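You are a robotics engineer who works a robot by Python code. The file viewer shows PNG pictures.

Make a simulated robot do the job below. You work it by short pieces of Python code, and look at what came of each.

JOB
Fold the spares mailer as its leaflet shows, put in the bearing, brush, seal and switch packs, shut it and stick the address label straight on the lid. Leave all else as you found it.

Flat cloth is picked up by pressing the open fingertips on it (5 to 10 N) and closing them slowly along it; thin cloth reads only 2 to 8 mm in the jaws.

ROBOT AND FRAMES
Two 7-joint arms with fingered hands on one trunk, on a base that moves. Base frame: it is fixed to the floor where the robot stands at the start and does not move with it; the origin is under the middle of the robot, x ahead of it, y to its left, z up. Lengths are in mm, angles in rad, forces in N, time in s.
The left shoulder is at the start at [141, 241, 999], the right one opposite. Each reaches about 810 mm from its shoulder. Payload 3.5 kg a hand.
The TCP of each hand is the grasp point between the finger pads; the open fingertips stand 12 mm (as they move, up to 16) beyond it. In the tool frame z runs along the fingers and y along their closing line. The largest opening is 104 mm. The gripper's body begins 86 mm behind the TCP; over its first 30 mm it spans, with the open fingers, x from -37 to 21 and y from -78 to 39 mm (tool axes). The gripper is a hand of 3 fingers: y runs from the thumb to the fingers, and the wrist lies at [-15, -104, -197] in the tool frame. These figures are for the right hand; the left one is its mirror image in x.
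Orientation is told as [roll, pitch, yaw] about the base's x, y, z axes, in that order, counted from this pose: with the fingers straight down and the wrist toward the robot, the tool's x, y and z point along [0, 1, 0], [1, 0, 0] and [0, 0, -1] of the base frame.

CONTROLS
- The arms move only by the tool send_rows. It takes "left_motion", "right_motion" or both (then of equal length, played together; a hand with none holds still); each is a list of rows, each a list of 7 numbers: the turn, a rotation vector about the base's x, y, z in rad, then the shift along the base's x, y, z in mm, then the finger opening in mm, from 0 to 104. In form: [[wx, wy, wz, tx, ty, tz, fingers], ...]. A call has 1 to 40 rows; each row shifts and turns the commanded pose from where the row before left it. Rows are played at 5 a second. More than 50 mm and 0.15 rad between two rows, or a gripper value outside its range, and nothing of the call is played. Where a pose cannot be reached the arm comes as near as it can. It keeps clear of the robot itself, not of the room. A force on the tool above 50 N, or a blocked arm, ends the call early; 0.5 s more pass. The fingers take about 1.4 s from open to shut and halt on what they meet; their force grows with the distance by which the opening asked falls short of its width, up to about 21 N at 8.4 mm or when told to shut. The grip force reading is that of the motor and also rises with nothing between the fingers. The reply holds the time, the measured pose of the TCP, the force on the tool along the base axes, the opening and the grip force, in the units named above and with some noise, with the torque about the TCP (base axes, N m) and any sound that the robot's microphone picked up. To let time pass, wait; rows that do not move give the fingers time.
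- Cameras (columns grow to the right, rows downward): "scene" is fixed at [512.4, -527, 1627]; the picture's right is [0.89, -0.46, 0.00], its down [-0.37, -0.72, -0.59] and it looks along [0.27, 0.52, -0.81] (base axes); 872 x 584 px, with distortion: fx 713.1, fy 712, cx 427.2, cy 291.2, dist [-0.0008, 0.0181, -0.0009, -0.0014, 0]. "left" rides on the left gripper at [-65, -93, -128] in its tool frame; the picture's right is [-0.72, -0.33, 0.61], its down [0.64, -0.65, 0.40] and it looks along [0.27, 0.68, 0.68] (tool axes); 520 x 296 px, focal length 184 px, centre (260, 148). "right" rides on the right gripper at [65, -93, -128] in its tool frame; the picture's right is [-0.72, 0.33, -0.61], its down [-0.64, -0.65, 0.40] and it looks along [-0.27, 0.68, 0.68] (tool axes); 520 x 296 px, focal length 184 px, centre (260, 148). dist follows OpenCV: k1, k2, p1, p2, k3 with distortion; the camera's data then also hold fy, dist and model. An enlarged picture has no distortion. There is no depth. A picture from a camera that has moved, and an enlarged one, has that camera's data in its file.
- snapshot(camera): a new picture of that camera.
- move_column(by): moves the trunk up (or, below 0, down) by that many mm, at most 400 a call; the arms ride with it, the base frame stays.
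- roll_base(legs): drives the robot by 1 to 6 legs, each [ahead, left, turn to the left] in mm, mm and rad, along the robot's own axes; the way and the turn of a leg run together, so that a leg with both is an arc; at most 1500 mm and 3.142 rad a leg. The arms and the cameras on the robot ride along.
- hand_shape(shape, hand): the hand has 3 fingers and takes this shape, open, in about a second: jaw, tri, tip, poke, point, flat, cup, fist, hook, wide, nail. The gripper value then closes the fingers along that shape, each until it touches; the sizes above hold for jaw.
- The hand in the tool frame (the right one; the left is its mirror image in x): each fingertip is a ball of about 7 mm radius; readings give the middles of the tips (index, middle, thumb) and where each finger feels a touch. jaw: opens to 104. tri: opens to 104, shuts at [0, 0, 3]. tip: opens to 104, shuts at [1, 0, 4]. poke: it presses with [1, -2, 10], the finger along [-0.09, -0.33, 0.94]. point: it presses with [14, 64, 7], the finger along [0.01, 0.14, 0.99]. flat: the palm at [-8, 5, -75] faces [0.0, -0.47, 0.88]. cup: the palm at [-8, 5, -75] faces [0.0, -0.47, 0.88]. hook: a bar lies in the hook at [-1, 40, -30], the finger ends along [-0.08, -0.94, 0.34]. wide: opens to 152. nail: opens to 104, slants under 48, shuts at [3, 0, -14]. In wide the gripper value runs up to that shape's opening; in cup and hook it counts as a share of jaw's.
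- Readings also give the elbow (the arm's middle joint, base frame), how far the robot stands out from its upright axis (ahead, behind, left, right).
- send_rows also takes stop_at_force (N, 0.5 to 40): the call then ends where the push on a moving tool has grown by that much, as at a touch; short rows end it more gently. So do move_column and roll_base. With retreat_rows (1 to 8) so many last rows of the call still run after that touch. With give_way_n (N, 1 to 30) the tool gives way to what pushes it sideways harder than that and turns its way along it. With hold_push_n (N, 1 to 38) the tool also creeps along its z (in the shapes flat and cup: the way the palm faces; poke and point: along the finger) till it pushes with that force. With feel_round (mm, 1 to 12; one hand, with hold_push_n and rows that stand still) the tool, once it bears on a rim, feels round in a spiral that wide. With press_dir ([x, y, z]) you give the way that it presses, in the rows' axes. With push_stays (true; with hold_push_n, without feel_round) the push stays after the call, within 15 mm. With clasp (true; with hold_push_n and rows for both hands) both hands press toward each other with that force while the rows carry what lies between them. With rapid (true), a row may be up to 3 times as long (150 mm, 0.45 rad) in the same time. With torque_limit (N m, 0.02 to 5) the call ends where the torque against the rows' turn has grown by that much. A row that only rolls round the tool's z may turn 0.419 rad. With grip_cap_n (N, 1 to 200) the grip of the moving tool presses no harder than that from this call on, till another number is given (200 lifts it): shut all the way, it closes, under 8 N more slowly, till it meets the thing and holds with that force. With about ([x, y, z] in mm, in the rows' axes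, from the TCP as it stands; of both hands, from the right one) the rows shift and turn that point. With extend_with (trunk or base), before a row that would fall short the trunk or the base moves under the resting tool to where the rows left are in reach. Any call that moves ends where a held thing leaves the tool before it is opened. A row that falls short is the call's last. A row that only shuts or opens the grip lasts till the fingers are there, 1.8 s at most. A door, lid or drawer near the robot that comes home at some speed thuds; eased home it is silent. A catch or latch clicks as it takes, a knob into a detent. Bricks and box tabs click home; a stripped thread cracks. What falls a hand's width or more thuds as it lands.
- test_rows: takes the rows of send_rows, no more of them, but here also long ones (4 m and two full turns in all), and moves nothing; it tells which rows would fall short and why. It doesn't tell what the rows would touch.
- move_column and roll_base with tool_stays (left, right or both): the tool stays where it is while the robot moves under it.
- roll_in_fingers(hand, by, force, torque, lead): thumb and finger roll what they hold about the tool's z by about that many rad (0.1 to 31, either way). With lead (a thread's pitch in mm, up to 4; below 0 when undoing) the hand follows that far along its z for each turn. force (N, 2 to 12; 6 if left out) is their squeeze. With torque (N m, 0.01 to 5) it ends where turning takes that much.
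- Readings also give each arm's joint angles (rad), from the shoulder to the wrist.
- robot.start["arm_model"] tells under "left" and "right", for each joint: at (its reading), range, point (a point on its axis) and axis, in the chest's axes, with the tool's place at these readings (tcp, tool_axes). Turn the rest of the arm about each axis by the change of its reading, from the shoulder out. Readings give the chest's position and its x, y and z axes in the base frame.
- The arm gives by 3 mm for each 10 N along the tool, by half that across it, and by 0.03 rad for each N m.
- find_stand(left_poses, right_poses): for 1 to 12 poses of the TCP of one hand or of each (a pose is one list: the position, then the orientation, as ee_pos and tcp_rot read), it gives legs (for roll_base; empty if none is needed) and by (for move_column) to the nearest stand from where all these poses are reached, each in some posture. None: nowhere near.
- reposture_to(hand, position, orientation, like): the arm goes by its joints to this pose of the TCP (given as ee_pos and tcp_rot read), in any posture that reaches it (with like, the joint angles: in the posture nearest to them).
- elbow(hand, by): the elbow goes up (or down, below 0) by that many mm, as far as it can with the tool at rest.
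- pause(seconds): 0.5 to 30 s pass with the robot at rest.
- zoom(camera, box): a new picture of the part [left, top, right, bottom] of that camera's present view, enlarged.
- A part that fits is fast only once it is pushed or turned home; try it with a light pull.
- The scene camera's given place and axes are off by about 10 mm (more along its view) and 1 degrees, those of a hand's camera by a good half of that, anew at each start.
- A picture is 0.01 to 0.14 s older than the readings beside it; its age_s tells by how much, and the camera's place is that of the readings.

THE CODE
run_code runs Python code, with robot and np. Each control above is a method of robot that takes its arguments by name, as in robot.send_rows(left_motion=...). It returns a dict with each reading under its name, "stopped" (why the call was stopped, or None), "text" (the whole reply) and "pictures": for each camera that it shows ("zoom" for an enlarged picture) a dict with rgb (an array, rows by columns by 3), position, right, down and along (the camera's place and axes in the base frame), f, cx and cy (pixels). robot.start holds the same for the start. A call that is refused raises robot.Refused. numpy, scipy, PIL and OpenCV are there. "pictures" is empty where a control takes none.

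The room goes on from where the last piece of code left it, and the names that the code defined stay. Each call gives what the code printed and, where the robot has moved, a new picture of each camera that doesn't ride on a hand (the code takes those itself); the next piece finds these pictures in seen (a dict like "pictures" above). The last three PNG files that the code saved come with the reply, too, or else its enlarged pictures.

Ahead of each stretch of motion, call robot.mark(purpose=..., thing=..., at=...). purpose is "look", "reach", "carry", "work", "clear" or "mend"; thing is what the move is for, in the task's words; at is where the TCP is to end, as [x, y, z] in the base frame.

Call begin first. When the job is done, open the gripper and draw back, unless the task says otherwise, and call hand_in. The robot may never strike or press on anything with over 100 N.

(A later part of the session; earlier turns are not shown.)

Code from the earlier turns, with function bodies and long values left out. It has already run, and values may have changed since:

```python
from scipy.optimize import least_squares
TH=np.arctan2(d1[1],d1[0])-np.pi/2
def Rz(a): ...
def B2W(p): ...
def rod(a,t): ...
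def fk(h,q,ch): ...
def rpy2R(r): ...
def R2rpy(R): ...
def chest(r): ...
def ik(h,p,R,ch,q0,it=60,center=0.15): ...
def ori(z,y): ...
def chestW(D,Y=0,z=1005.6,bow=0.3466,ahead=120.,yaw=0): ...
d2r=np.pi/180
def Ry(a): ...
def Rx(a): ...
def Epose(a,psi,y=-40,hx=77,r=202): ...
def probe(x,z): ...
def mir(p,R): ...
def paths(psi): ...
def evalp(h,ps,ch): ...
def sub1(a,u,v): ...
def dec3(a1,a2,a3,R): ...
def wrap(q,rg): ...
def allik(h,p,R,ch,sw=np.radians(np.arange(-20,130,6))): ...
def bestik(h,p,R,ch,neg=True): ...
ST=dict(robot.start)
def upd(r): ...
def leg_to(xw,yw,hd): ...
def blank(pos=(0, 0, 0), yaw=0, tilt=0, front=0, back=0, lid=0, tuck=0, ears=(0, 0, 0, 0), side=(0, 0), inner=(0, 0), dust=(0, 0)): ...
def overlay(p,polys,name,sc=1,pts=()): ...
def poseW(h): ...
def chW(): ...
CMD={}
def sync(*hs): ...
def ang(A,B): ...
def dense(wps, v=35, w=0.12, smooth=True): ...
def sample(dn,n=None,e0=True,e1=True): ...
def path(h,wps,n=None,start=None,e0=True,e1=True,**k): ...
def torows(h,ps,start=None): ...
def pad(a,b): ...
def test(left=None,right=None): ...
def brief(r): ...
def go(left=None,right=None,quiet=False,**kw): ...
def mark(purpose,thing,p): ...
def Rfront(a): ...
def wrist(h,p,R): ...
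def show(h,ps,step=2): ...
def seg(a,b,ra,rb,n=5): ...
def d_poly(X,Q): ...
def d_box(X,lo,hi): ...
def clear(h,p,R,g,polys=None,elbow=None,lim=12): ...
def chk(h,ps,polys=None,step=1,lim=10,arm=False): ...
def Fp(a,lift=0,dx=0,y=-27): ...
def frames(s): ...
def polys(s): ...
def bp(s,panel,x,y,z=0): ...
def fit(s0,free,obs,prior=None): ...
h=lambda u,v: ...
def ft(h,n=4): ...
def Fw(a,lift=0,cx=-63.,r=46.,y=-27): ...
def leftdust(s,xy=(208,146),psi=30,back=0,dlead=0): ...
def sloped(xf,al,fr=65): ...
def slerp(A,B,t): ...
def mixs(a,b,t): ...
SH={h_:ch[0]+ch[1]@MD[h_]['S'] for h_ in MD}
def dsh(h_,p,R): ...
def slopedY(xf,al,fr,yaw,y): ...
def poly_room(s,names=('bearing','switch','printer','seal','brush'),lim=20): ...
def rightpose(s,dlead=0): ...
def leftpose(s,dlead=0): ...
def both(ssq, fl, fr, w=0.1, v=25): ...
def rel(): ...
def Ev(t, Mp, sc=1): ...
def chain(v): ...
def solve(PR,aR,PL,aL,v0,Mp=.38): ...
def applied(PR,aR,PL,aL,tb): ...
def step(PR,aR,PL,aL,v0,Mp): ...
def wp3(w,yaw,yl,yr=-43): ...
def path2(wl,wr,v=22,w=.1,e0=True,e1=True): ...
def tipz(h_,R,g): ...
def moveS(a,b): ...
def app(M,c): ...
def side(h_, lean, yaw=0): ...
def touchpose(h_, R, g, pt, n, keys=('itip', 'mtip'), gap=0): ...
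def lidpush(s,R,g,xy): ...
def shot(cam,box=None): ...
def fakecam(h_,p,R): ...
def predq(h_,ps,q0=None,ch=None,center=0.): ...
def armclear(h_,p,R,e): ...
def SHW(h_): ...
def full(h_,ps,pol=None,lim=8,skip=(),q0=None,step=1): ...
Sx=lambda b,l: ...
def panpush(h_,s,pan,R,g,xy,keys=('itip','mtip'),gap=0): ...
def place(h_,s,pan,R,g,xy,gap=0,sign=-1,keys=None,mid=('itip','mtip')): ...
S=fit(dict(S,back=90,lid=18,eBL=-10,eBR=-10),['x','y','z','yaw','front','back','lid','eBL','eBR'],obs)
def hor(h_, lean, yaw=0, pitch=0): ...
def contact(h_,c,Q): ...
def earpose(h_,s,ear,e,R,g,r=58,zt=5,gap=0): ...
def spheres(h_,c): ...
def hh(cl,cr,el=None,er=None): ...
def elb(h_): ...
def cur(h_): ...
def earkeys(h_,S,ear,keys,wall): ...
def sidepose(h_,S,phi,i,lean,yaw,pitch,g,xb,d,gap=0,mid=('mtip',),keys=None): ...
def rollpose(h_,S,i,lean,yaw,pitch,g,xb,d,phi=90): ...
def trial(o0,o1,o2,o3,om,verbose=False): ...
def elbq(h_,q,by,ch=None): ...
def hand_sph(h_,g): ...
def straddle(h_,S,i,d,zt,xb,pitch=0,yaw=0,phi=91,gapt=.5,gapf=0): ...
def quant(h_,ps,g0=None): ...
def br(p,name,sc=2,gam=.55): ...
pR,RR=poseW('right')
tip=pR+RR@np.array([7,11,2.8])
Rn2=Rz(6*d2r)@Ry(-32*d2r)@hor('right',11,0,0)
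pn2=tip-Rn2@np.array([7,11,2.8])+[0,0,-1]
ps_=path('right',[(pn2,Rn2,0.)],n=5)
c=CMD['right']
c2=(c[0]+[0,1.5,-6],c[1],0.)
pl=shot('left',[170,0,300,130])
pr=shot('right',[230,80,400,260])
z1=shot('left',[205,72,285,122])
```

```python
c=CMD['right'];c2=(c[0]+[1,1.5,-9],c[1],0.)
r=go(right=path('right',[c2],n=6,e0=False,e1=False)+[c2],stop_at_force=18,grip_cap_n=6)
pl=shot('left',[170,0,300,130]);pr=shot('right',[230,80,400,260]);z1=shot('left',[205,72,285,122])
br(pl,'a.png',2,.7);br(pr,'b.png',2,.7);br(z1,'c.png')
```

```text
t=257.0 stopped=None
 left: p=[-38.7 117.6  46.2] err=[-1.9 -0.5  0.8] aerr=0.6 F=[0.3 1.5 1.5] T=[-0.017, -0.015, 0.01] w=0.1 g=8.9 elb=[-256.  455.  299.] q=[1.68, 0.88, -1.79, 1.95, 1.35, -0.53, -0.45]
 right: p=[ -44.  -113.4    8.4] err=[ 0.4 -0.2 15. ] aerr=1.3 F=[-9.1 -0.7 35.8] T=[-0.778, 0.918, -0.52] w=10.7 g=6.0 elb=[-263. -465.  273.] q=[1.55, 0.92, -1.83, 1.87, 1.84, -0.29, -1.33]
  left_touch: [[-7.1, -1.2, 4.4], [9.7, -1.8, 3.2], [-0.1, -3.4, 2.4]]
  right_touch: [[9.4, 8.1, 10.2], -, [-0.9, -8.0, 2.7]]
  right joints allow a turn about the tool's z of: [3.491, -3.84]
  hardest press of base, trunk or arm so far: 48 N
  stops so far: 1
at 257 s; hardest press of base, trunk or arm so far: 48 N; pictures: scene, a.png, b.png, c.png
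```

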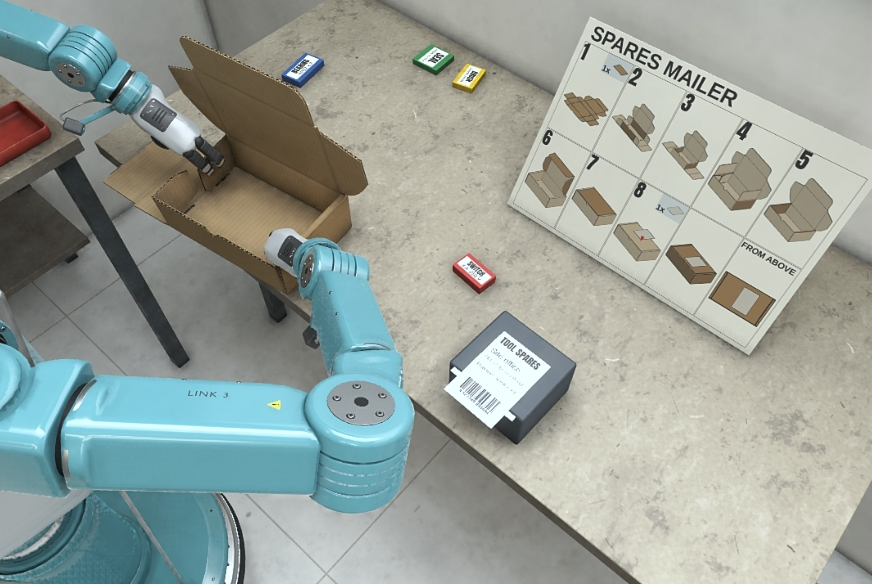

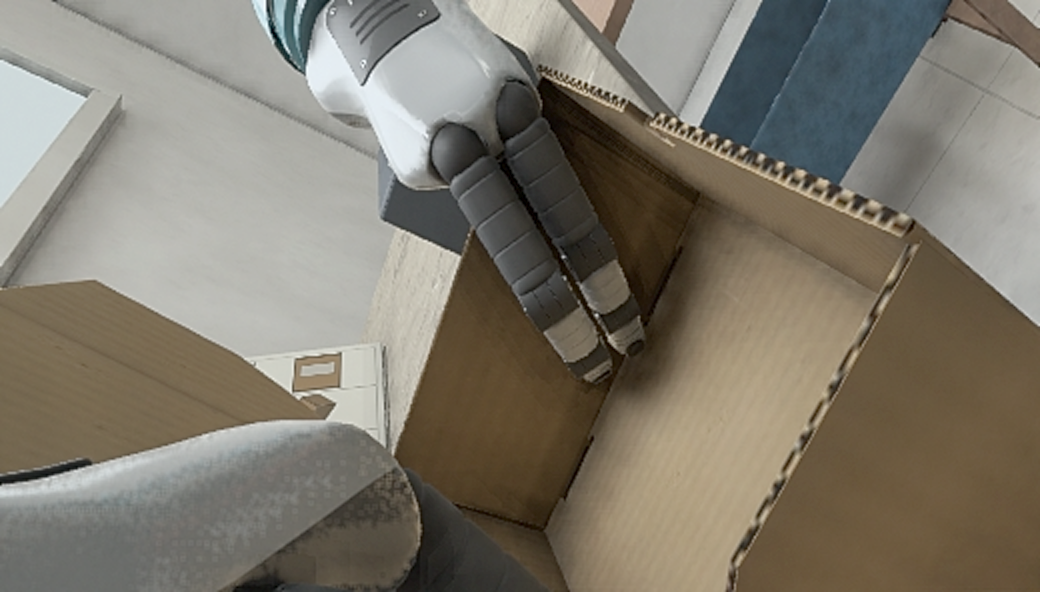

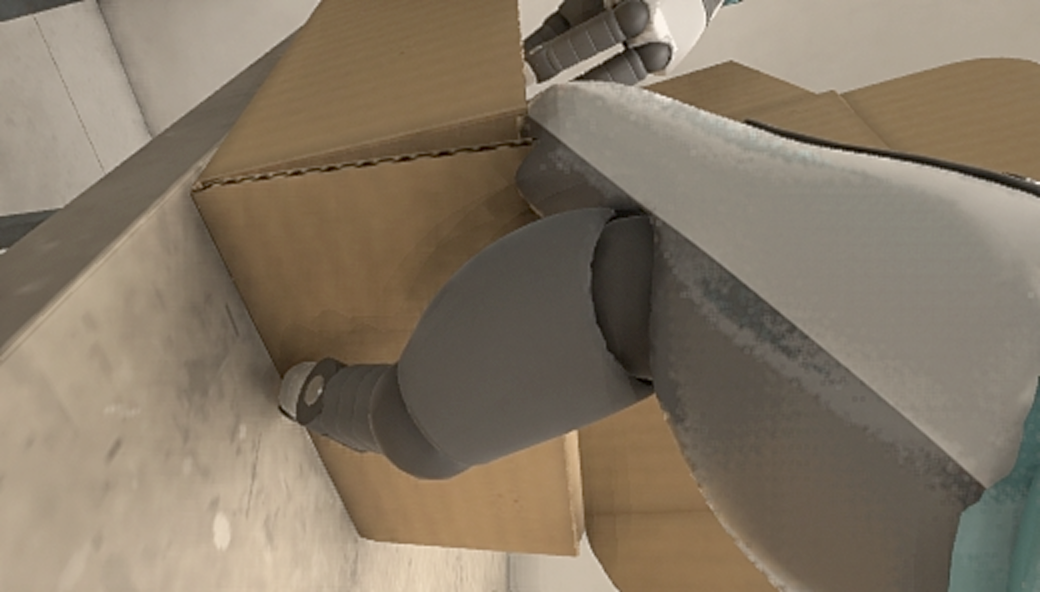

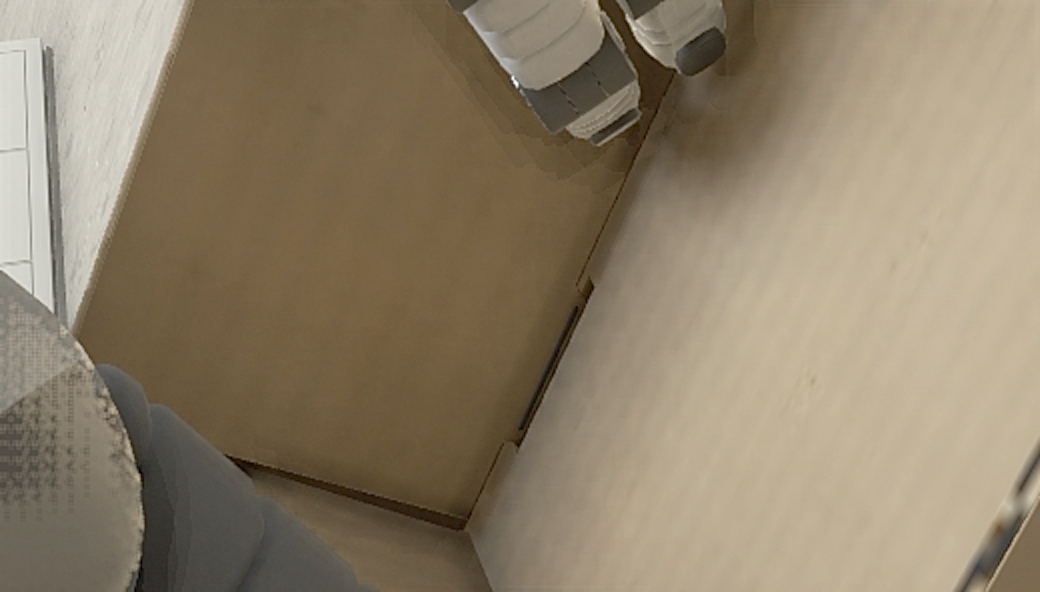

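```python
c=CMD['right'];off=np.array([7,11,2.8]);tip=c[0]+c[1]@off
Rn3=Rz(6*d2r)@Ry(-37*d2r)@hor('right',11,0,0);pn3=tip-Rn3@off+[-1.5,0,1]
r=go(right=path('right',[(pn3,Rn3,0.)],n=7,e0=False,e1=False)+[(pn3,Rn3,0.)])
pl=shot('left',[170,0,300,130]);pr=shot('right',[230,80,400,260]);z1=shot('left',[205,72,285,122])
br(pl,'a.png',2,.7);br(pr,'b.png',2,.7);br(z1,'c.png')
```

```text
t=258.7 stopped=None
 left: p=[-38.2 117.8  46.8] err=[-1.4 -0.3  1.4] aerr=0.6 F=[-2.2  0.4  4.6] T=[0.006, -0.013, 0.02] w=0.1 g=9.1 elb=[-253.  456.  303.] q=[1.68, 0.88, -1.78, 1.96, 1.35, -0.54, -0.45]
 right: p=[ -42.2 -114.     8.9] err=[ 4.1 -0.8 14. ] aerr=2.9 F=[-1.3  9.9 35.2] T=[-1.268, 1.939, -0.91] w=10.4 g=6.1 elb=[-263. -468.  277.] q=[1.58, 0.93, -1.89, 1.9, 1.73, -0.22, -1.25]
  left_touch: [[-6.3, -0.1, 4.1], [10.7, -2.3, 4.3], [0.5, -3.7, 3.5]]
  right_touch: [[8.3, 6.2, 7.0], -, [0.7, -6.9, 2.5]]
  right joints allow a turn about the tool's z of: [0.0, -3.84]
  heard: click, click
  hardest press of base, trunk or arm so far: 48 N
  stops so far: 1
at 259 s; hardest press of base, trunk or arm so far: 48 N; pictures: scene, a.png, b.png, c.png
```

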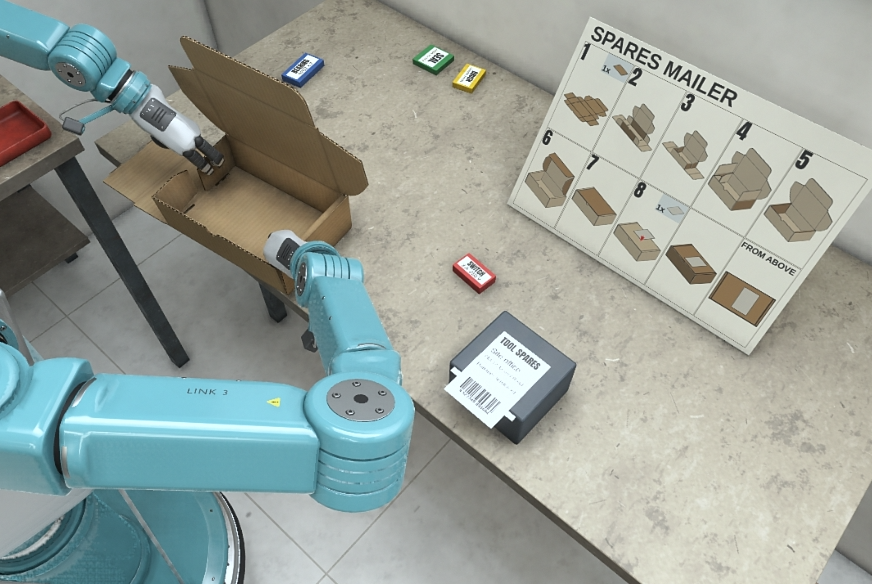

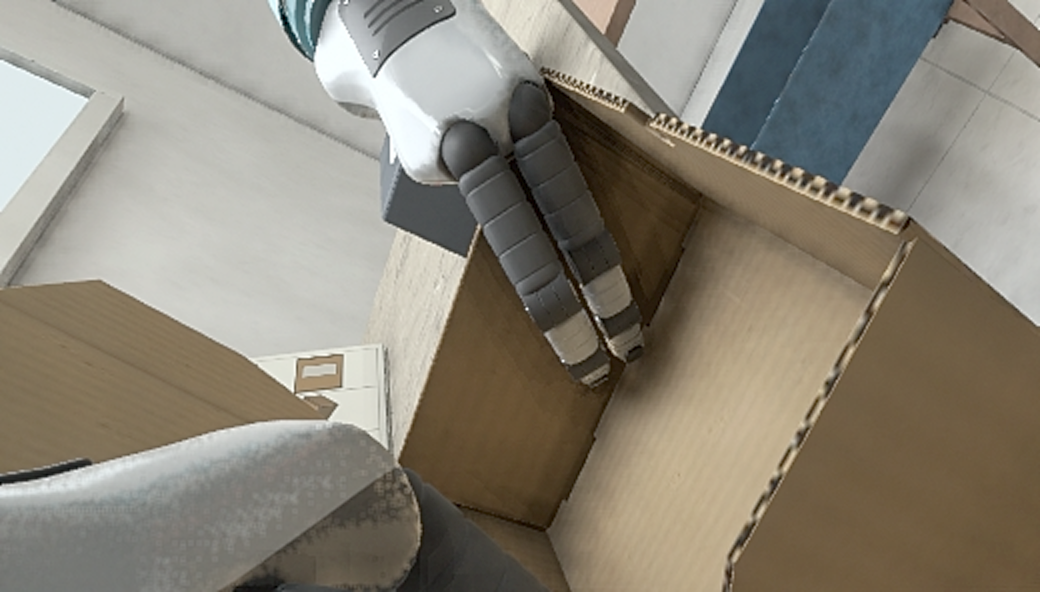

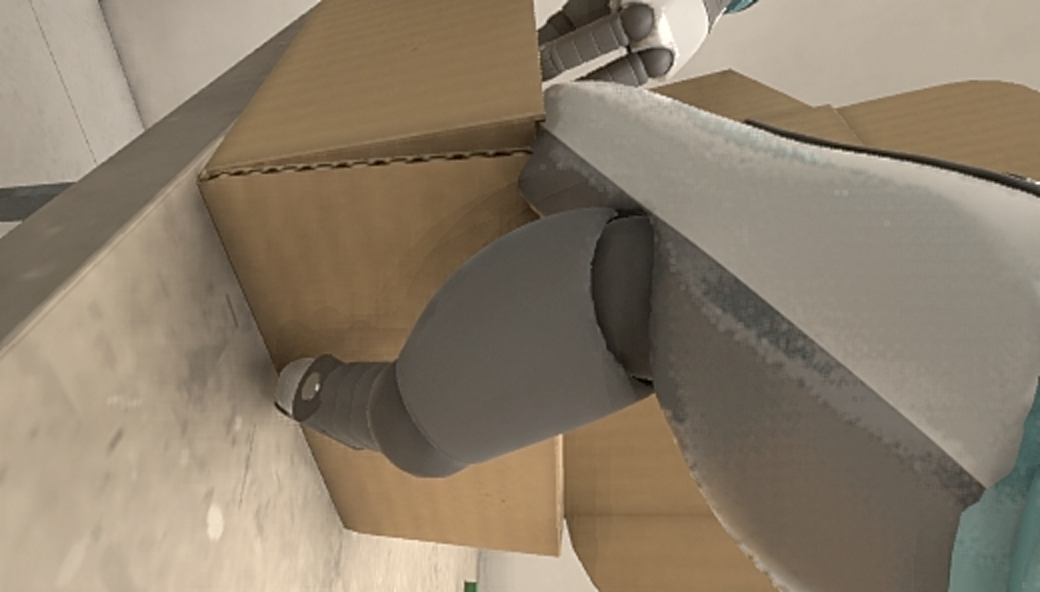

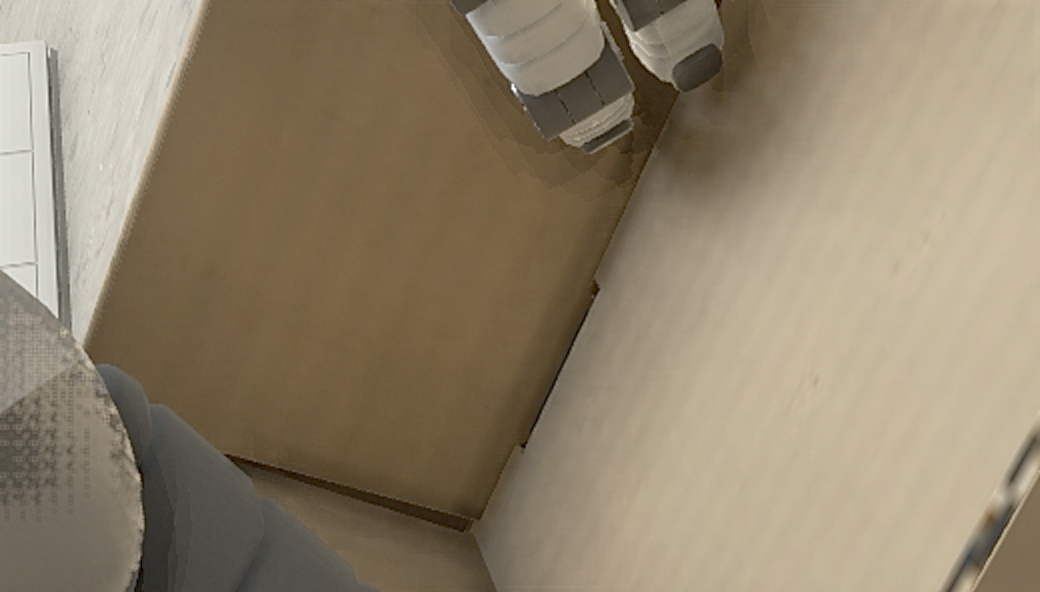

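```python
pR,RR=poseW('right');pL,RL=poseW('left')
Rr=Rz(6*d2r)@Ry(-30*d2r)@hor('right',6,0,0)
r=go(right=path('right',[(pR+[-2,0,3],Rr,0.)],n=4))
S.update(sR=90,iR=180,front=85,eFR=90,eBR=90,eBL=89)
ps=shot('scene',[60,20,460,380]);pl=shot('left');pr=shot('right')
overlay(ps,polys(S),'a.png',1);overlay(pl,polys(S),'b.png',2);overlay(pr,polys(S),'c.png',2)
S3=dict(S);S3['x']+=4;S3['y']-=100;S3['back']=84
def horS(h_,S,lean,yaw,pitch): return Rz(S['yaw']*d2r)@hor(h_,lean,yaw,pitch)
def sidepose(h_,S,phi,i,lean,yaw,pitch,g,xb,d,gap=0,mid=('mtip',),keys=None):
    n='L' if h_=='left' else 'R';sy=1 if n=='L' else -1
    s2=dict(S);s2['s'+n]=phi;s2['i'+n]=i;R=horS(h_,S,lean,yaw,pitch)
    return place(h_,s2,'inner'+n,R,g,(xb,sy*(200+d)),gap=gap,mid=mid,keys=keys),s2
for o_,d in[((17,-22,-52),50),((12,-22,-52),42),((8,-25,-52),42)]:
    c,s2=sidepose('left',S3,0,0,*o_,0,-63,d);print(o_,c[0].round(),wrist('left',c[0],c[1]).round(),dsh('left',c[0],c[1]),clear('left',*c,None,None,50))
```

```text
t=259.9 stopped=None
 left: p=[-35.7 118.   45.1] err=[ 1.  -0.1 -0.3] aerr=0.5 F=[ 0.1  0.7 -0.8] T=[0.013, 0.006, -0.03] w=0.1 g=8.9 elb=[-252.  456.  299.] q=[1.68, 0.88, -1.78, 1.96, 1.35, -0.54, -0.45]
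 right: p=[ -44.7 -114.3   10.7] err=[-0.5 -0.3 -1.2] aerr=0.6 F=[-0.2 -0.  -0.3] T=[0.039, 0.017, 0.04] w=9.9 g=3.9 elb=[-252. -457.  298.] q=[1.7, 0.88, -1.98, 1.92, 1.56, -0.28, -0.96]
  left_touch: [[-7.5, -1.2, 4.1], [10.9, -2.2, 3.2], [-0.1, -3.5, 3.1]]
  right_touch: [[6.7, 7.3, 7.1], [-10.9, 5.4, 3.5], [0.8, -5.4, 3.1]]
  right joints allow a turn about the tool's z of: [0.0, -3.84]
  hardest press of base, trunk or arm so far: 48 N
  stops so far: 1
(17, -22, -52) [-139.  152.  -24.] [-234.  283.  131.] 304 [(18, 'mtip', 'table'), (20, 'ttip', 'table'), (27, 'middle', 'table'), (28, 'thumb', 'table'), (29, 'itip', 'table'), (34, 'cam', 'sidetable'), (40, 'index', 'table')]
(12, -22, -52) [-139.  144.  -25.] [-246.  260.  134.] 290 [(17, 'mtip', 'table'), (20, 'ttip', 'table'), (25, 'middle', 'table'), (28, 'itip', 'table'), (29, 'thumb', 'table'), (39, 'index', 'table')]
(8, -25, -52) [-139.  144.  -26.] [-251.  245.  140.] 282 [(17, 'mtip', 'table'), (20, 'ttip', 'table'), (25, 'middle', 'table'), (28, 'itip', 'table'), (30, 'thumb', 'table'), (39, 'index', 'table')]
at 260 s; hardest press of base, trunk or arm so far: 48 N; pictures: scene, a.png, b.png, c.png
```

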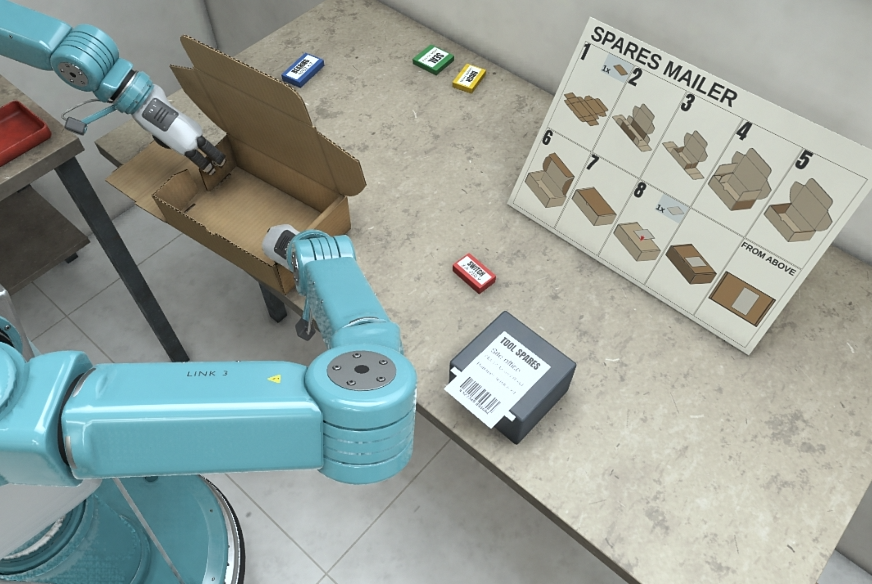

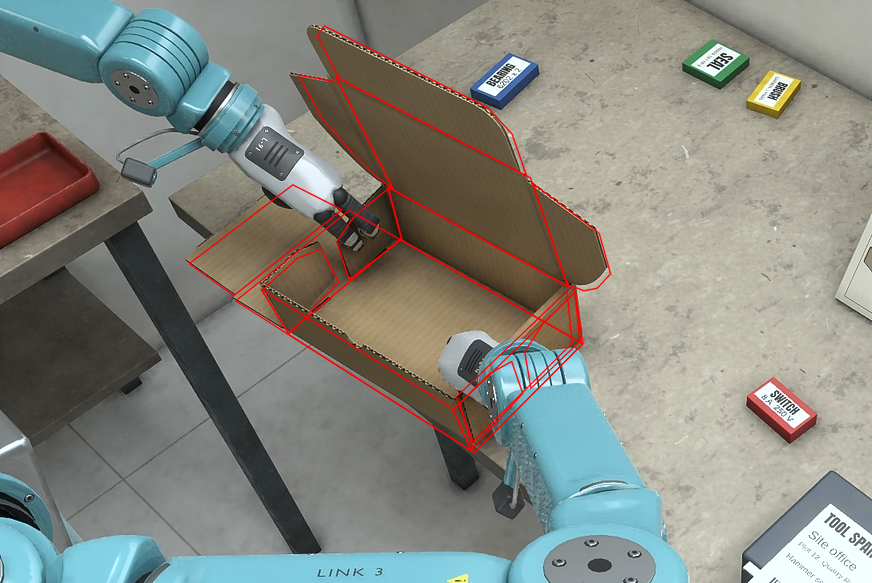

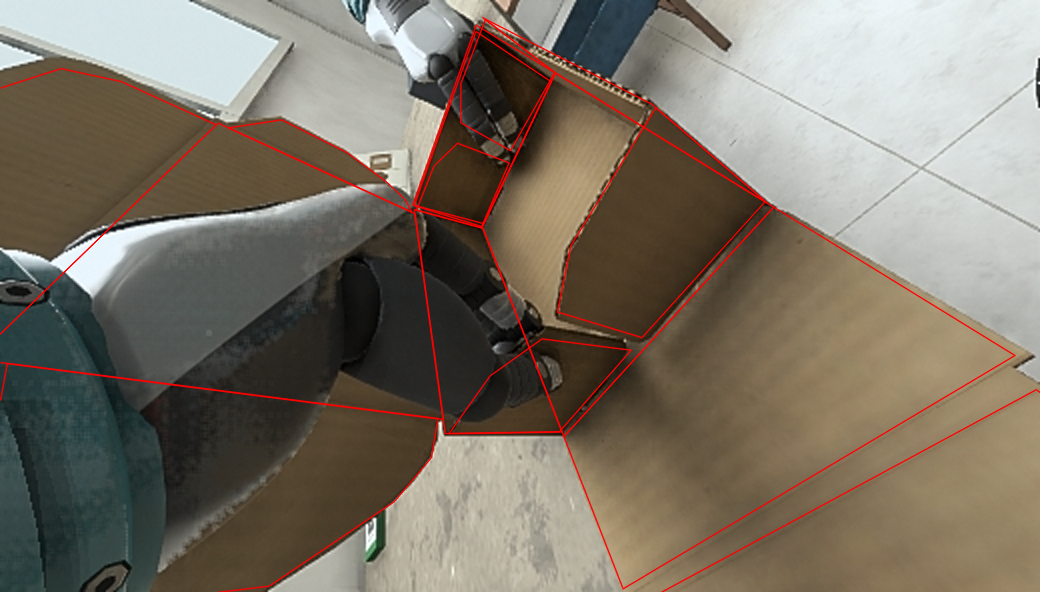

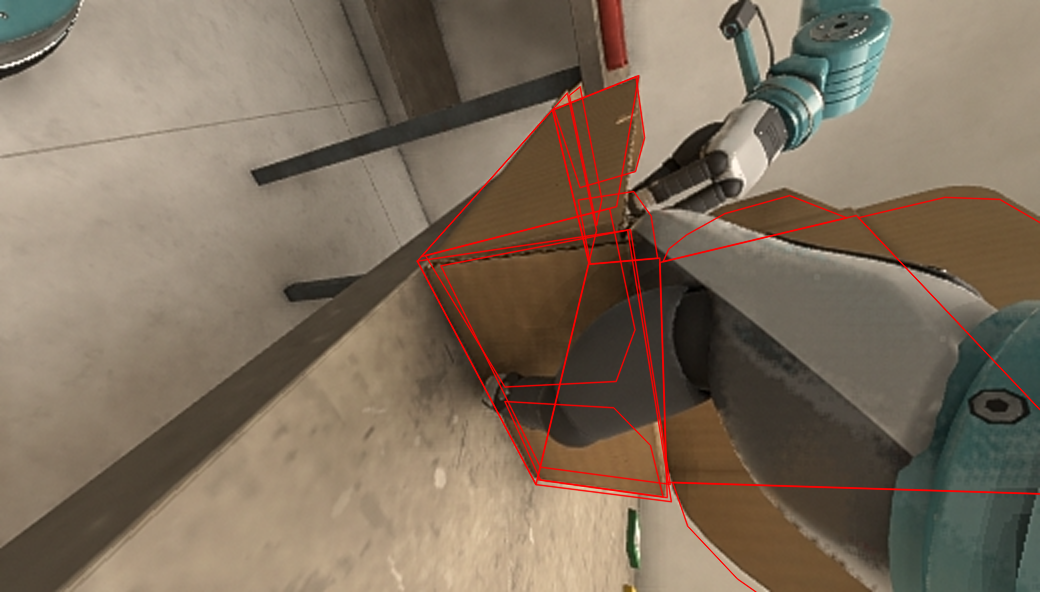

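```python
dv=np.array([4,-100,0.]);cl=CMD['left'];cr=CMD['right']
p84=bp(dict(S,back=84),'earBL',77+46,117+57)-bp(dict(S,back=89),'earBL',77+46,117+57);print(p84)
a,b=path2([(cl[0]+dv,cl[1],0.)],[(cr[0]+dv,cr[1],0.)],v=20)
a2=path('left',[(cl[0]+dv+p84,Ry(3*d2r)@cl[1],0.)],start=a[-1],n=2)
def rollpose(h_,S,i,lean,yaw,pitch,g,xb,d,phi=90):
    return sidepose(h_,S,phi,i,lean,yaw,pitch,g,xb,d,mid=('itip','mtip'),keys=('itip','mtip','index','middle'))
def straddle(h_,S,i,d,zt,xb,pitch=0,yaw=0,phi=91,gapt=.5,gapf=0):
    n='L' if h_=='left' else 'R';sy=1 if n=='L' else -1;s2=dict(S);s2['s'+n]=phi;s2['i'+n]=i
    A=bp(s2,'inner'+n,xb,sy*(200+d),-(8.8+gapf));B=bp(s2,'side'+n,xb,sy*(120+zt+4),-(9.3+gapt));Q=Rz(-S['yaw']*d2r)
    def mk(v):
        R=horS(h_,S,v[0],yaw,pitch);hs=hand_sph(h_,v[1]);m=R@(hs['itip'][0][0]+hs['mtip'][0][0])/2;p=A-m;return p,R,v[1],p+R@hs['ttip'][0][0]
    so=least_squares(lambda v:(Q@(mk(v)[3]-B))[1:],[10,40]);p,R,g,_=mk(so.x);return (p,R,g),s2,so.x[0]
def leftplan(S3):
    k1=[(0,0,15,-24,-52,0,-62,46),(15,4,17,-25,-50,0,-61,46),(35,5,21,-25,-45,0,-59,46),(60,4,28,-20,-34,0,-48,47),(76,4,31,-15,-28,0,-36,48),(89,4,34,-12,-22,0,-22,48)]
    A=[sidepose('left',S3,*k) for k in k1]
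    k2=[(17,35,-10,-18,6,-10,54),(36,35,-7,-15,24,2,55),(46,35,-5,-14,50,6,55),(58,35,-4,-14,61,10,55)]
    B=[rollpose('left',S3,*k,phi=92) for k in k2]
    k3=[(75,54,58,14,-14,-2),(95,54,56,18,-14,0),(117,53,48,20,-14,0),(137,53,36,21,-16,0),(152,52,26,21,-19,0)]
    C=[straddle('left',S3,*k,phi=90,gapt=1.5)[:2] for k in k3]
    return A,B,C
A,B,C=leftplan(S3)
Rp=horS('right',S3,1.2,0,0);pp=bp(S3,'base',0,-45);pp[2]=6.5;cp=(pp,Rp,84.)
for c,s2 in A+B+C: print(s2['sL'],s2['iL'],c[0].round(),round(c[2]),dsh('left',c[0],c[1]),hh(c,cp),[x for x in clear('left',*c,polys(s2),None,25) if x[2] not in('innerL','sideL','earFL','earBL')][:3],'lid gap',round(float(min(d_poly(np.array([bp(s2,'innerL',73.5-3.5*t,200+70*t) for t in np.linspace(0,1,8)]),polys(s2)[k]).min() for k in('lid','dustL')))))
c0=A[0][0]
wb=[(a2[-1][0]+[0,0,2],a2[-1][1],20.),(a2[-1][0]+[-22,28,34],horS('left',S3,6,-3,-22),20.),(np.array([-140,112,38.]),horS('left',S3,10,-15,-38),0.),(c0[0]+[-24,-2,-2],c0[1],0.)]
pb=path('left',wb,start=a2[-1],v=25,w=.1);pc=path('left',[(c0[0]+[0,0,-4],c0[1],0.)]+[c for c,s2 in A+B+C],start=pb[-1],v=22,w=.12)
o=full('left',a+a2,None,lim=12);o=full('left',pb,polys(S3),lim=10,skip=('earBL',),q0=o[-1][0]);o=full('left',pc,None,lim=12,q0=o[-1][0])
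print(np.array([q for q,e in o])[::2].round(1).tolist())
full('right',b,None,lim=25,skip=('table',));print(test(left=a,right=b));print(test(left=a+a2+pb+pc))
```

```text
[4.3 0.5 4.7]
0 0 [-138.  148.  -25.] 0 299 (227, 'middle', 'itip') [(17, 'mtip', 'table'), (18, 'ttip', 'table')] lid gap 105
15 4 [-137.  149.   11.] 0 288 (226, 'middle', 'middle') [(21, 'ttip', 'table'), (24, 'mtip', 'table')] lid gap 88
35 5 [-134.  137.   52.] 0 294 (213, 'middle', 'middle') [] lid gap 62
60 4 [-120.  110.   91.] 0 333 (191, 'middle', 'middle') [] lid gap 19
76 4 [-105.   70.  114.] 0 350 (161, 'middle', 'middle') [] lid gap 6
89 4 [-89.  40. 121.] 0 376 (135, 'mtip', 'middle') [] lid gap 6
92 17 [-66.  18. 128.] 6 402 (115, 'middle', 'index') [] lid gap 7
92 36 [-51.   5. 117.] 24 417 (93, 'mtip', 'middle') [] lid gap 8
92 46 [-45.   8. 104.] 50 421 (83, 'mtip', 'middle') [] lid gap 8
92 58 [-40.   5.  93.] 61 426 (72, 'itip', 'middle') [] lid gap 9
90 75 [-37.   1.  80.] 62 424 (59, 'itip', 'middle') [] lid gap 9
90 95 [-36.  -3.  70.] 59 409 (42, 'itip', 'middle') [] lid gap 9
90 117 [-36.  -2.  55.] 54 411 (36, 'middle', 'middle') [] lid gap 9
90 137 [-36.   2.  40.] 45 409 (36, 'middle', 'middle') [] lid gap 9
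90 152 [-37.   7.  30.] 35 401 (42, 'middle', 'middle') [(22, 'itip', 'base'), (23, 'ttip', 'base'), (24, 'ttip', 'table')] lid gap 9
left 9 rows; arm clearance (150, 'tray') at 0 joint margin 0.57 end elbow [-198.  379.  293.] q [1.7, 0.6, -1.7, 1.8, 1.3, -0.6, -0.2]
left 13 rows; arm clearance (58, 'tray') at 12 joint margin 0.12 end elbow [-344.  507.  255.] q [1.3, 1.2, -1.9, 2.3, 0.4, -0.4, -0.5]
   10 [-155.  131.    7.] 0 [(5, 'ttip', 'innerL'), (8, 'mtip', 'innerL')]
   11 [-160.  142.  -15.] 0 [(6, 'mtip', 'innerL')]
left 24 rows; arm clearance (57, 'tray') at 0 joint margin 0.0 end elbow [-180.  319.  390.] q [2.1, 0.3, -2.3, 1.8, 0.8, -0.2, 0.5]
[[1.4, 1.2, -1.9, 2.3, 0.4, -0.3, -0.6], [1.6, 1.2, -2.1, 2.3, 0.6, -0.3, -0.7], [2.1, 1.0, -2.5, 2.3, 1.2, -0.1, -0.9], [2.5, 0.8, -2.6, 2.2, 0.8, 0.3, -0.2], [2.4, 0.8, -2.6, 2.1, 0.5, 0.4, 0.3], [2.3, 0.7, -2.5, 2.0, 0.6, 0.5, 0.4], [2.2, 0.6, -2.4, 1.8, 0.7, 0.5, 0.5], [2.1, 0.5, -2.4, 1.7, 0.8, 0.5, 0.5], [2.1, 0.5, -2.4, 1.7, 0.8, 0.5, 0.5], [2.0, 0.5, -2.3, 1.7, 0.9, 0.3, 0.4], [2.1, 0.4, -2.4, 1.8, 0.9, 0.1, 0.5], [2.1, 0.3, -2.4, 1.8, 0.9, -0.1, 0.6]]
right 7 rows; arm clearance (63, 'printer') at 6 joint margin 0.6 end elbow [-314. -503.  282.] q [1.5, 1.1, -1.7, 1.8, 2.1, -0.5, -1.7]
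every row is in reach
left fingertips at the last pose, as now bent (base frame): [[601.0, 234.0, 826.0], [616.0, 242.0, 832.0], [599.0, 249.0, 828.0]]
right fingertips at the last pose, as now bent (base frame): [[674.0, 29.0, 792.0], [686.0, 36.0, 801.0], [688.0, 13.0, 793.0]]
every row is in reach
left fingertips at the last pose, as now bent (base frame): [[601.0, 222.0, 811.0], [616.0, 230.0, 816.0], [600.0, 237.0, 813.0]]
at 260 s; hardest press of base, trunk or arm so far: 48 N; pictures: scene
```

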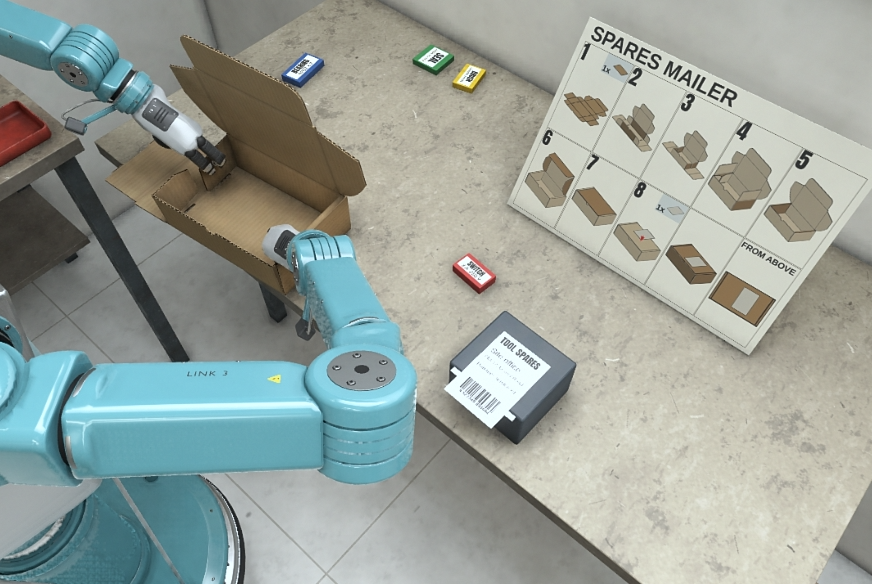

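```python
def leftplan(S3,O,y2=(0,0,0,0)):
    k1=[(0,0,*O[0],0,-62,46),(15,4,*O[1],0,-61,46),(35,5,*O[2],0,-59,46),(60,4,*O[3],0,-48,47),(76,4,*O[4],0,-36,48),(89,4,*O[5],0,-22,48)]
    A=[sidepose('left',S3,*k) for k in k1]
    k2=[(17,*O[6],6,-10,54),(36,*O[7],24,2,55),(46,*O[8],50,6,55),(58,*O[9],61,10,55)]
    B=[rollpose('left',S3,*k,phi=92) for k in k2]
    k3=[(75,54,58,14,-12,0),(95,54,56,18,-12,0),(117,53,48,20,-12,0),(137,53,36,21,-14,0),(152,52,26,21,-17,0)]
    C=[straddle('left',S3,*k,phi=90,gapt=1.5)[:2] for k in k3]
    return A,B,C
qa=predq('left',a+a2)[-1][0]
def trialL(O,om,verbose=True):
    A,B,C=leftplan(S3,O);c0=A[0][0]
    wb=[(a2[-1][0]+[0,0,2],a2[-1][1],20.),(a2[-1][0]+[-22,28,34],horS('left',S3,4,2,-22),20.),(np.array([-146,112,44.]),horS('left',S3,*om),0.),(c0[0]+[-26,-2,0],c0[1],0.)]
    pb=path('left',wb,start=a2[-1],v=25,w=.1);pc=path('left',[(c0[0]+[0,0,-4],c0[1],0.)]+[c for c,s2 in A+B+C]+[(C[-1][0][0]+[0,5,-19],horS('left',S3,11,0,-37),10)],start=pb[-1],v=22,w=.12)
    o=predq('left',pb+pc,qa);Q=np.array([q for q,e in o])
    print(O[0],'dq',np.abs(np.diff(Q,axis=0)).max().round(2),'arm',min(armclear('left',c[0],c[1],e) for c,(q,e) in zip(pb+pc,o)),'dsh',min(dsh('left',c[0],c[1]) for c in pb+pc),contact('left',c0,polys(A[0][1])['innerL'])[0])
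    if verbose: print('  q4',Q[::3,3].round(1).tolist(),'\n  q5',Q[::3,4].round(1).tolist(),'\n  q6',Q[::3,5].round(1).tolist(),'\n  ez',[round(e[2]) for q,e in o[::3]])
    return A,B,C,pb,pc
O1=[(5,5,-52),(6,3,-50),(9,0,-44),(16,-3,-32),(22,-4,-24),(27,-4,-18),(30,-3,-14),(32,-2,-12),(33,-1,-12),(34,0,-12)]
O2=[(0,-5,-50),(0,-6,-48),(3,-8,-42),(12,-8,-30),(20,-8,-22),(26,-6,-16),(30,-4,-13),(32,-2,-12),(33,-1,-12),(34,0,-12)]
O3=[(8,18,-50),(9,16,-48),(12,14,-43),(18,10,-33),(24,8,-25),(28,6,-18),(31,4,-14),(33,2,-12),(33,1,-12),(34,0,-12)]
for O,om in[(O1,(4,4,-38)),(O2,(2,-2,-37)),(O3,(6,12,-38))]: trialL(O,om)
```

```text
(5, 5, -52) dq 0.33 arm (19, 'tray') dsh 232 (-0.2, 'middle', [-148.0, 121.0, -9.0])
  q4 [1.8, 2.0, 2.4, 2.5, 2.3, 2.3, 2.5, 2.3, 2.1, 1.8, 1.8, 1.8, 1.8, 1.9] 
  q5 [1.3, 1.1, 0.6, -0.0, -0.7, -0.6, 0.1, 1.0, 1.2, 1.1, 1.2, 1.2, 1.1, 0.4] 
  q6 [-0.6, -0.7, -0.8, -0.8, -0.7, -0.6, -0.5, -0.2, 0.3, 0.5, 0.6, 0.3, -0.1, -0.4] 
  ez [293, 306, 273, 235, 198, 215, 273, 350, 443, 431, 399, 426, 398, 276]
(0, -5, -50) dq 0.36 arm (44, 'tray') dsh 232 (-0.0, 'middle', [-147.0, 119.0, -9.0])
  q4 [1.8, 2.0, 2.4, 2.5, 2.4, 2.4, 2.5, 2.3, 2.0, 1.8, 1.7, 1.8, 1.8, 1.9] 
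  q5 [1.3, 1.1, 0.7, 0.2, -0.4, -0.2, 0.5, 1.5, 2.1, 2.3, 2.3, 2.0, 2.3, 2.6] 
  q6 [-0.6, -0.7, -0.8, -0.8, -0.8, -0.8, -0.6, -0.4, -0.4, -0.4, -0.4, -0.2, 0.3, 0.6] 
  ez [293, 306, 283, 250, 211, 231, 291, 339, 308, 268, 242, 363, 447, 396]
(8, 18, -50) dq 0.28 arm (-5, 'tray') dsh 231 (-0.2, 'middle', [-146.0, 123.0, -11.0])
  q4 [1.8, 2.0, 2.4, 2.5, 2.3, 2.2, 2.4, 2.4, 2.3, 2.0, 1.8, 1.7, 1.7, 1.9] 
  q5 [1.3, 1.1, 0.6, -0.1, -0.9, -1.0, -0.6, 0.1, 0.5, 0.8, 0.7, 0.7, 0.8, 0.4] 
  q6 [-0.6, -0.7, -0.7, -0.8, -0.7, -0.6, -0.5, -0.4, -0.2, 0.1, 0.3, 0.3, 0.1, -0.3] 
  ez [293, 306, 269, 227, 187, 180, 229, 274, 305, 359, 361, 369, 435, 339]
at 260 s; hardest press of base, trunk or arm so far: 48 N; pictures: none, as the robot has not moved
```

```python
x,y,hd=ST['robot x, y, heading'];b0=B2W([x,y,0]);print(b0,hd-TH)
lg=leg_to(b0[0]+3,b0[1]-100,0);print(lg)
pL0,_=poseW('left');pR0,_=poseW('right')
mark('carry','mailer',pR0+[3,-100,0])
r=upd(robot.roll_base(legs=[lg]));
pL1,RL1=poseW('left');pR1,RR1=poseW('right');print(pL1-pL0,pR1-pR0)
CMD['left']=(pL1,RL1,0.);CMD['right']=(pR1,RR1,0.);print(brief(r))
for k in SH: SH[k]=SHW(k)
print(SH)
S['x']+=((pL1-pL0)+(pR1-pR0))[0]/2;S['y']+=((pL1-pL0)+(pR1-pR0))[1]/2
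ps=shot('scene',[100,60,500,420]);pl=shot('left');pr=shot('right')
overlay(ps,polys(S),'a.png',1);overlay(pl,polys(S),'b.png',2);overlay(pr,polys(S),'c.png',2)
```

```text
[-559.6   -0.8 -787. ] 0.0032324853358879357
[2.8383731209636682, -100.00476165330994, -0.0032324853358879357]
[   2.6 -101.3   -1.1] [   2.2 -100.6   -0.2]
t=261.7 stopped=None
 left: p=[-33.1  16.7  44. ] err=[0. 0. 0.] aerr=0.0 F=[0.3 2.  1.2] T=[0.02, 0.024, 0.08] w=0.1 g=9.1 elb=[-250.  354.  298.] q=[1.68, 0.88, -1.78, 1.95, 1.35, -0.53, -0.45]
 right: p=[ -42.5 -214.9   10.5] err=[0. 0. 0.] aerr=0.0 F=[ 0.3 -1.   0.1] T=[0.002, -0.022, -0.02] w=8.8 g=4.6 elb=[-250. -559.  300.] q=[1.7, 0.88, -1.98, 1.92, 1.56, -0.28, -0.97]
  left_touch: [[-6.9, -1.3, 4.6], [10.2, -1.5, 2.4], [-0.3, -4.2, 3.5]]
  right_touch: [[6.0, 5.1, 3.9], [-11.6, 5.5, 2.7], [1.1, -5.2, 3.3]]
  hardest press of base, trunk or arm so far: 48 N
  stops so far: 1
{'left': array([-459.4,  138.6,  326.2]), 'right': array([-459. , -342.4,  326.2])}
at 262 s; hardest press of base, trunk or arm so far: 48 N; pictures: scene, a.png, b.png, c.png
```

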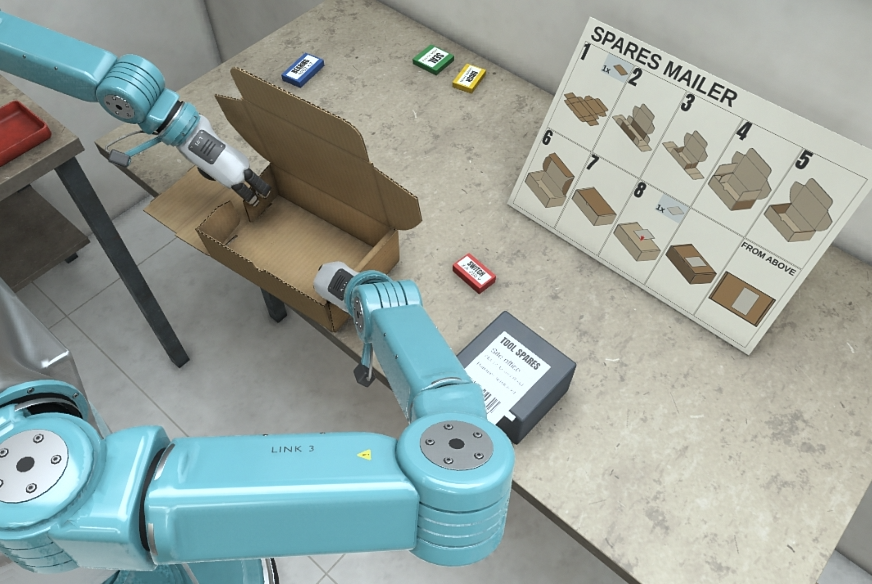

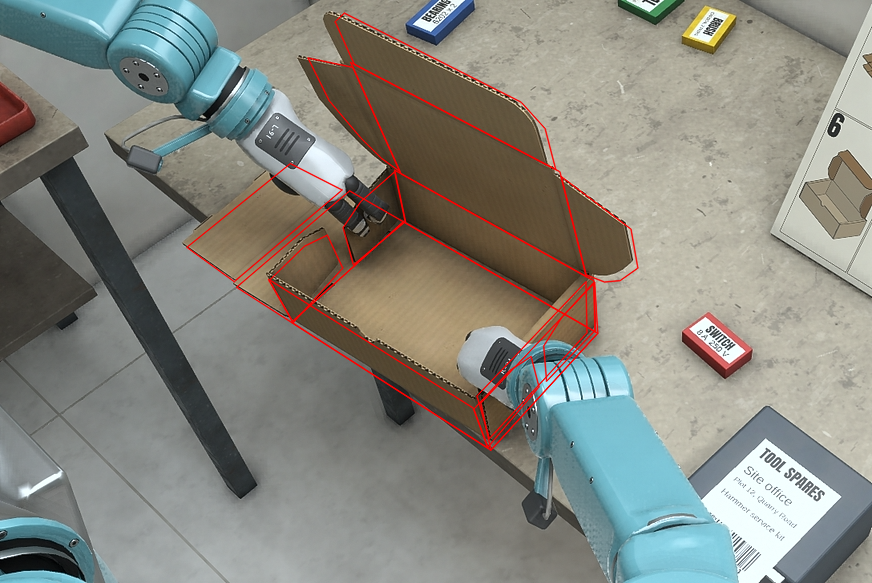

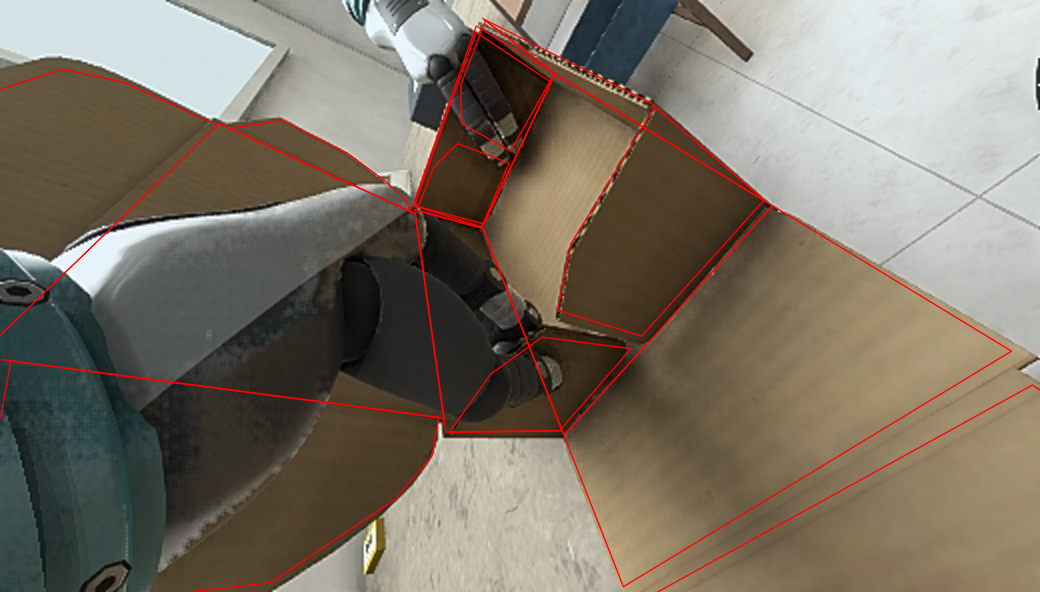

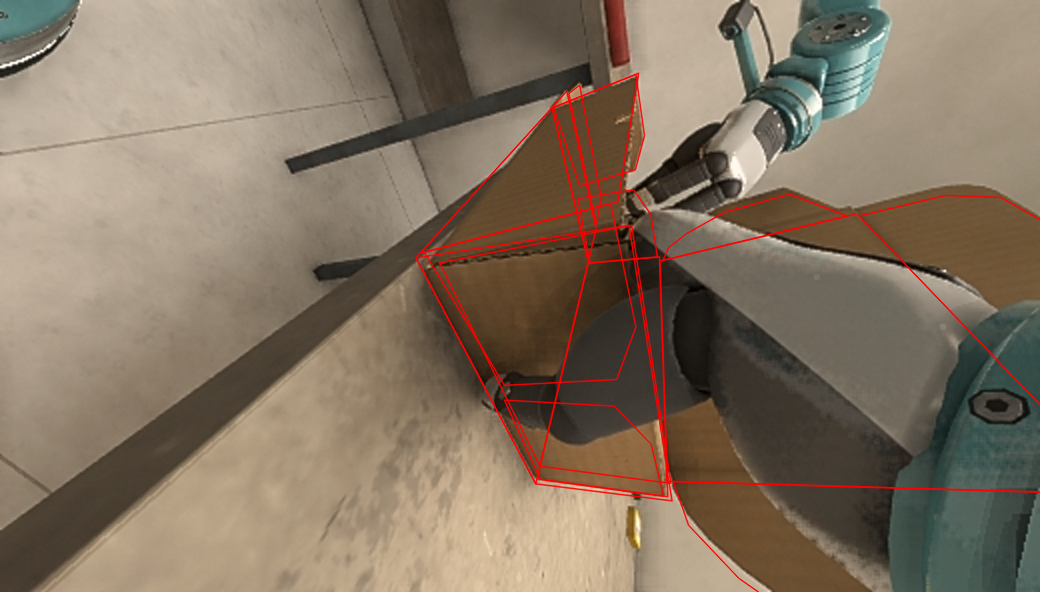

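```python
S['back']=89.5
p84=bp(dict(S,back=83.5),'earBL',77+46,117+57)-bp(S,'earBL',77+46,117+57)
cl=CMD['left'];a2=path('left',[(cl[0]+p84,Ry(3*d2r)@cl[1],0.)],n=3)
S3=dict(S);S3['back']=84
Rp=horS('right',S3,1.2,0,0);pp=bp(S3,'base',-10,-44);pp[2]=6.5
cr=CMD['right']
wr=[(cr[0]+[0,0,4],cr[1],26.),(cr[0]+[-8,0,50],slerp(cr[1],Rp,.35),28.),(np.array([pp[0]+2,cr[0][1]+22,98.]),slerp(cr[1],Rp,.8),40.),(np.array([pp[0],pp[1],76.]),Rp,70.),(np.array([pp[0],pp[1],13.]),Rp,84.)]
b=path('right',wr,v=26,w=.1)
full('right',b,polys(S3),lim=8,skip=('base','table'));print([round(c[2]) for c in b]);print(test(right=b))
mark('work','back wall of the mailer',a2[-1][0])
r=go(left=a2)
ps=shot('scene',[100,60,500,420]);overlay(ps,polys(S3),'a.png',1)
```

```text
right 12 rows; arm clearance (64, 'printer') at 0 joint margin 0.57 end elbow [-183. -464.  299.] q [1.7, 0.5, -1.9, 1.5, 2.1, -0.8, -1.0]
   0 [ -42. -215.   11.] 7 [(-6, 'ttip', 'sideR'), (-3, 'palm', 'innerR'), (-3, 'ttip', 'earFR'), (-1, 'palm', 'sideR')]
   1 [ -42. -215.   13.] 20 [(-1, 'palm', 'innerR'), (1, 'palm', 'sideR'), (1, 'ttip', 'sideR'), (4, 'palm', 'earFR')]
   2 [ -44. -215.   24.] 27 [(4, 'ttip', 'sideR'), (7, 'ttip', 'earFR')]
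   3 [ -50. -215.   53.] 28 [(4, 'ttip', 'sideR'), (7, 'ttip', 'earFR'), (8, 'thumb', 'sideR')]
   4 [ -50. -213.   74.] 31 [(4, 'ttip', 'sideR')]
[7, 20, 27, 28, 31, 36, 43, 56, 70, 76, 81, 84]
every row is in reach
right fingertips at the last pose, as now bent (base frame): [[639.0, 88.0, 797.0], [653.0, 97.0, 797.0], [653.0, 71.0, 796.0]]
t=262.7 stopped=None
 left: p=[-27.8  18.3  50.9] err=[0.2 1.  1.2] aerr=0.2 F=[ 0.1 -0.  -0.1] T=[-0.043, -0.026, 0.01] w=0.1 g=9.5 elb=[-244.  349.  303.] q=[1.7, 0.86, -1.77, 1.9, 1.49, -0.57, -0.54]
 right: p=[ -42.4 -214.8   10.7] err=[0.  0.1 0.2] aerr=0.0 F=[-0.8  0.4  0.6] T=[0.043, 0.026, 0.0] w=8.8 g=6.2 elb=[-250. -559.  300.] q=[1.7, 0.88, -1.98, 1.92, 1.56, -0.28, -0.97]
  left_touch: [[-7.2, -0.8, 3.9], [10.8, -2.2, 2.7], [-0.5, -3.6, 3.2]]
  right_touch: [[4.9, 5.8, 4.8], [-11.4, 5.2, 2.8], [1.1, -5.2, 3.4]]
  left joints allow a turn about the tool's z of: [2.967, -2.094]
  hardest press of base, trunk or arm so far: 48 N
  stops so far: 1
at 263 s; hardest press of base, trunk or arm so far: 48 N; pictures: scene, a.png
```

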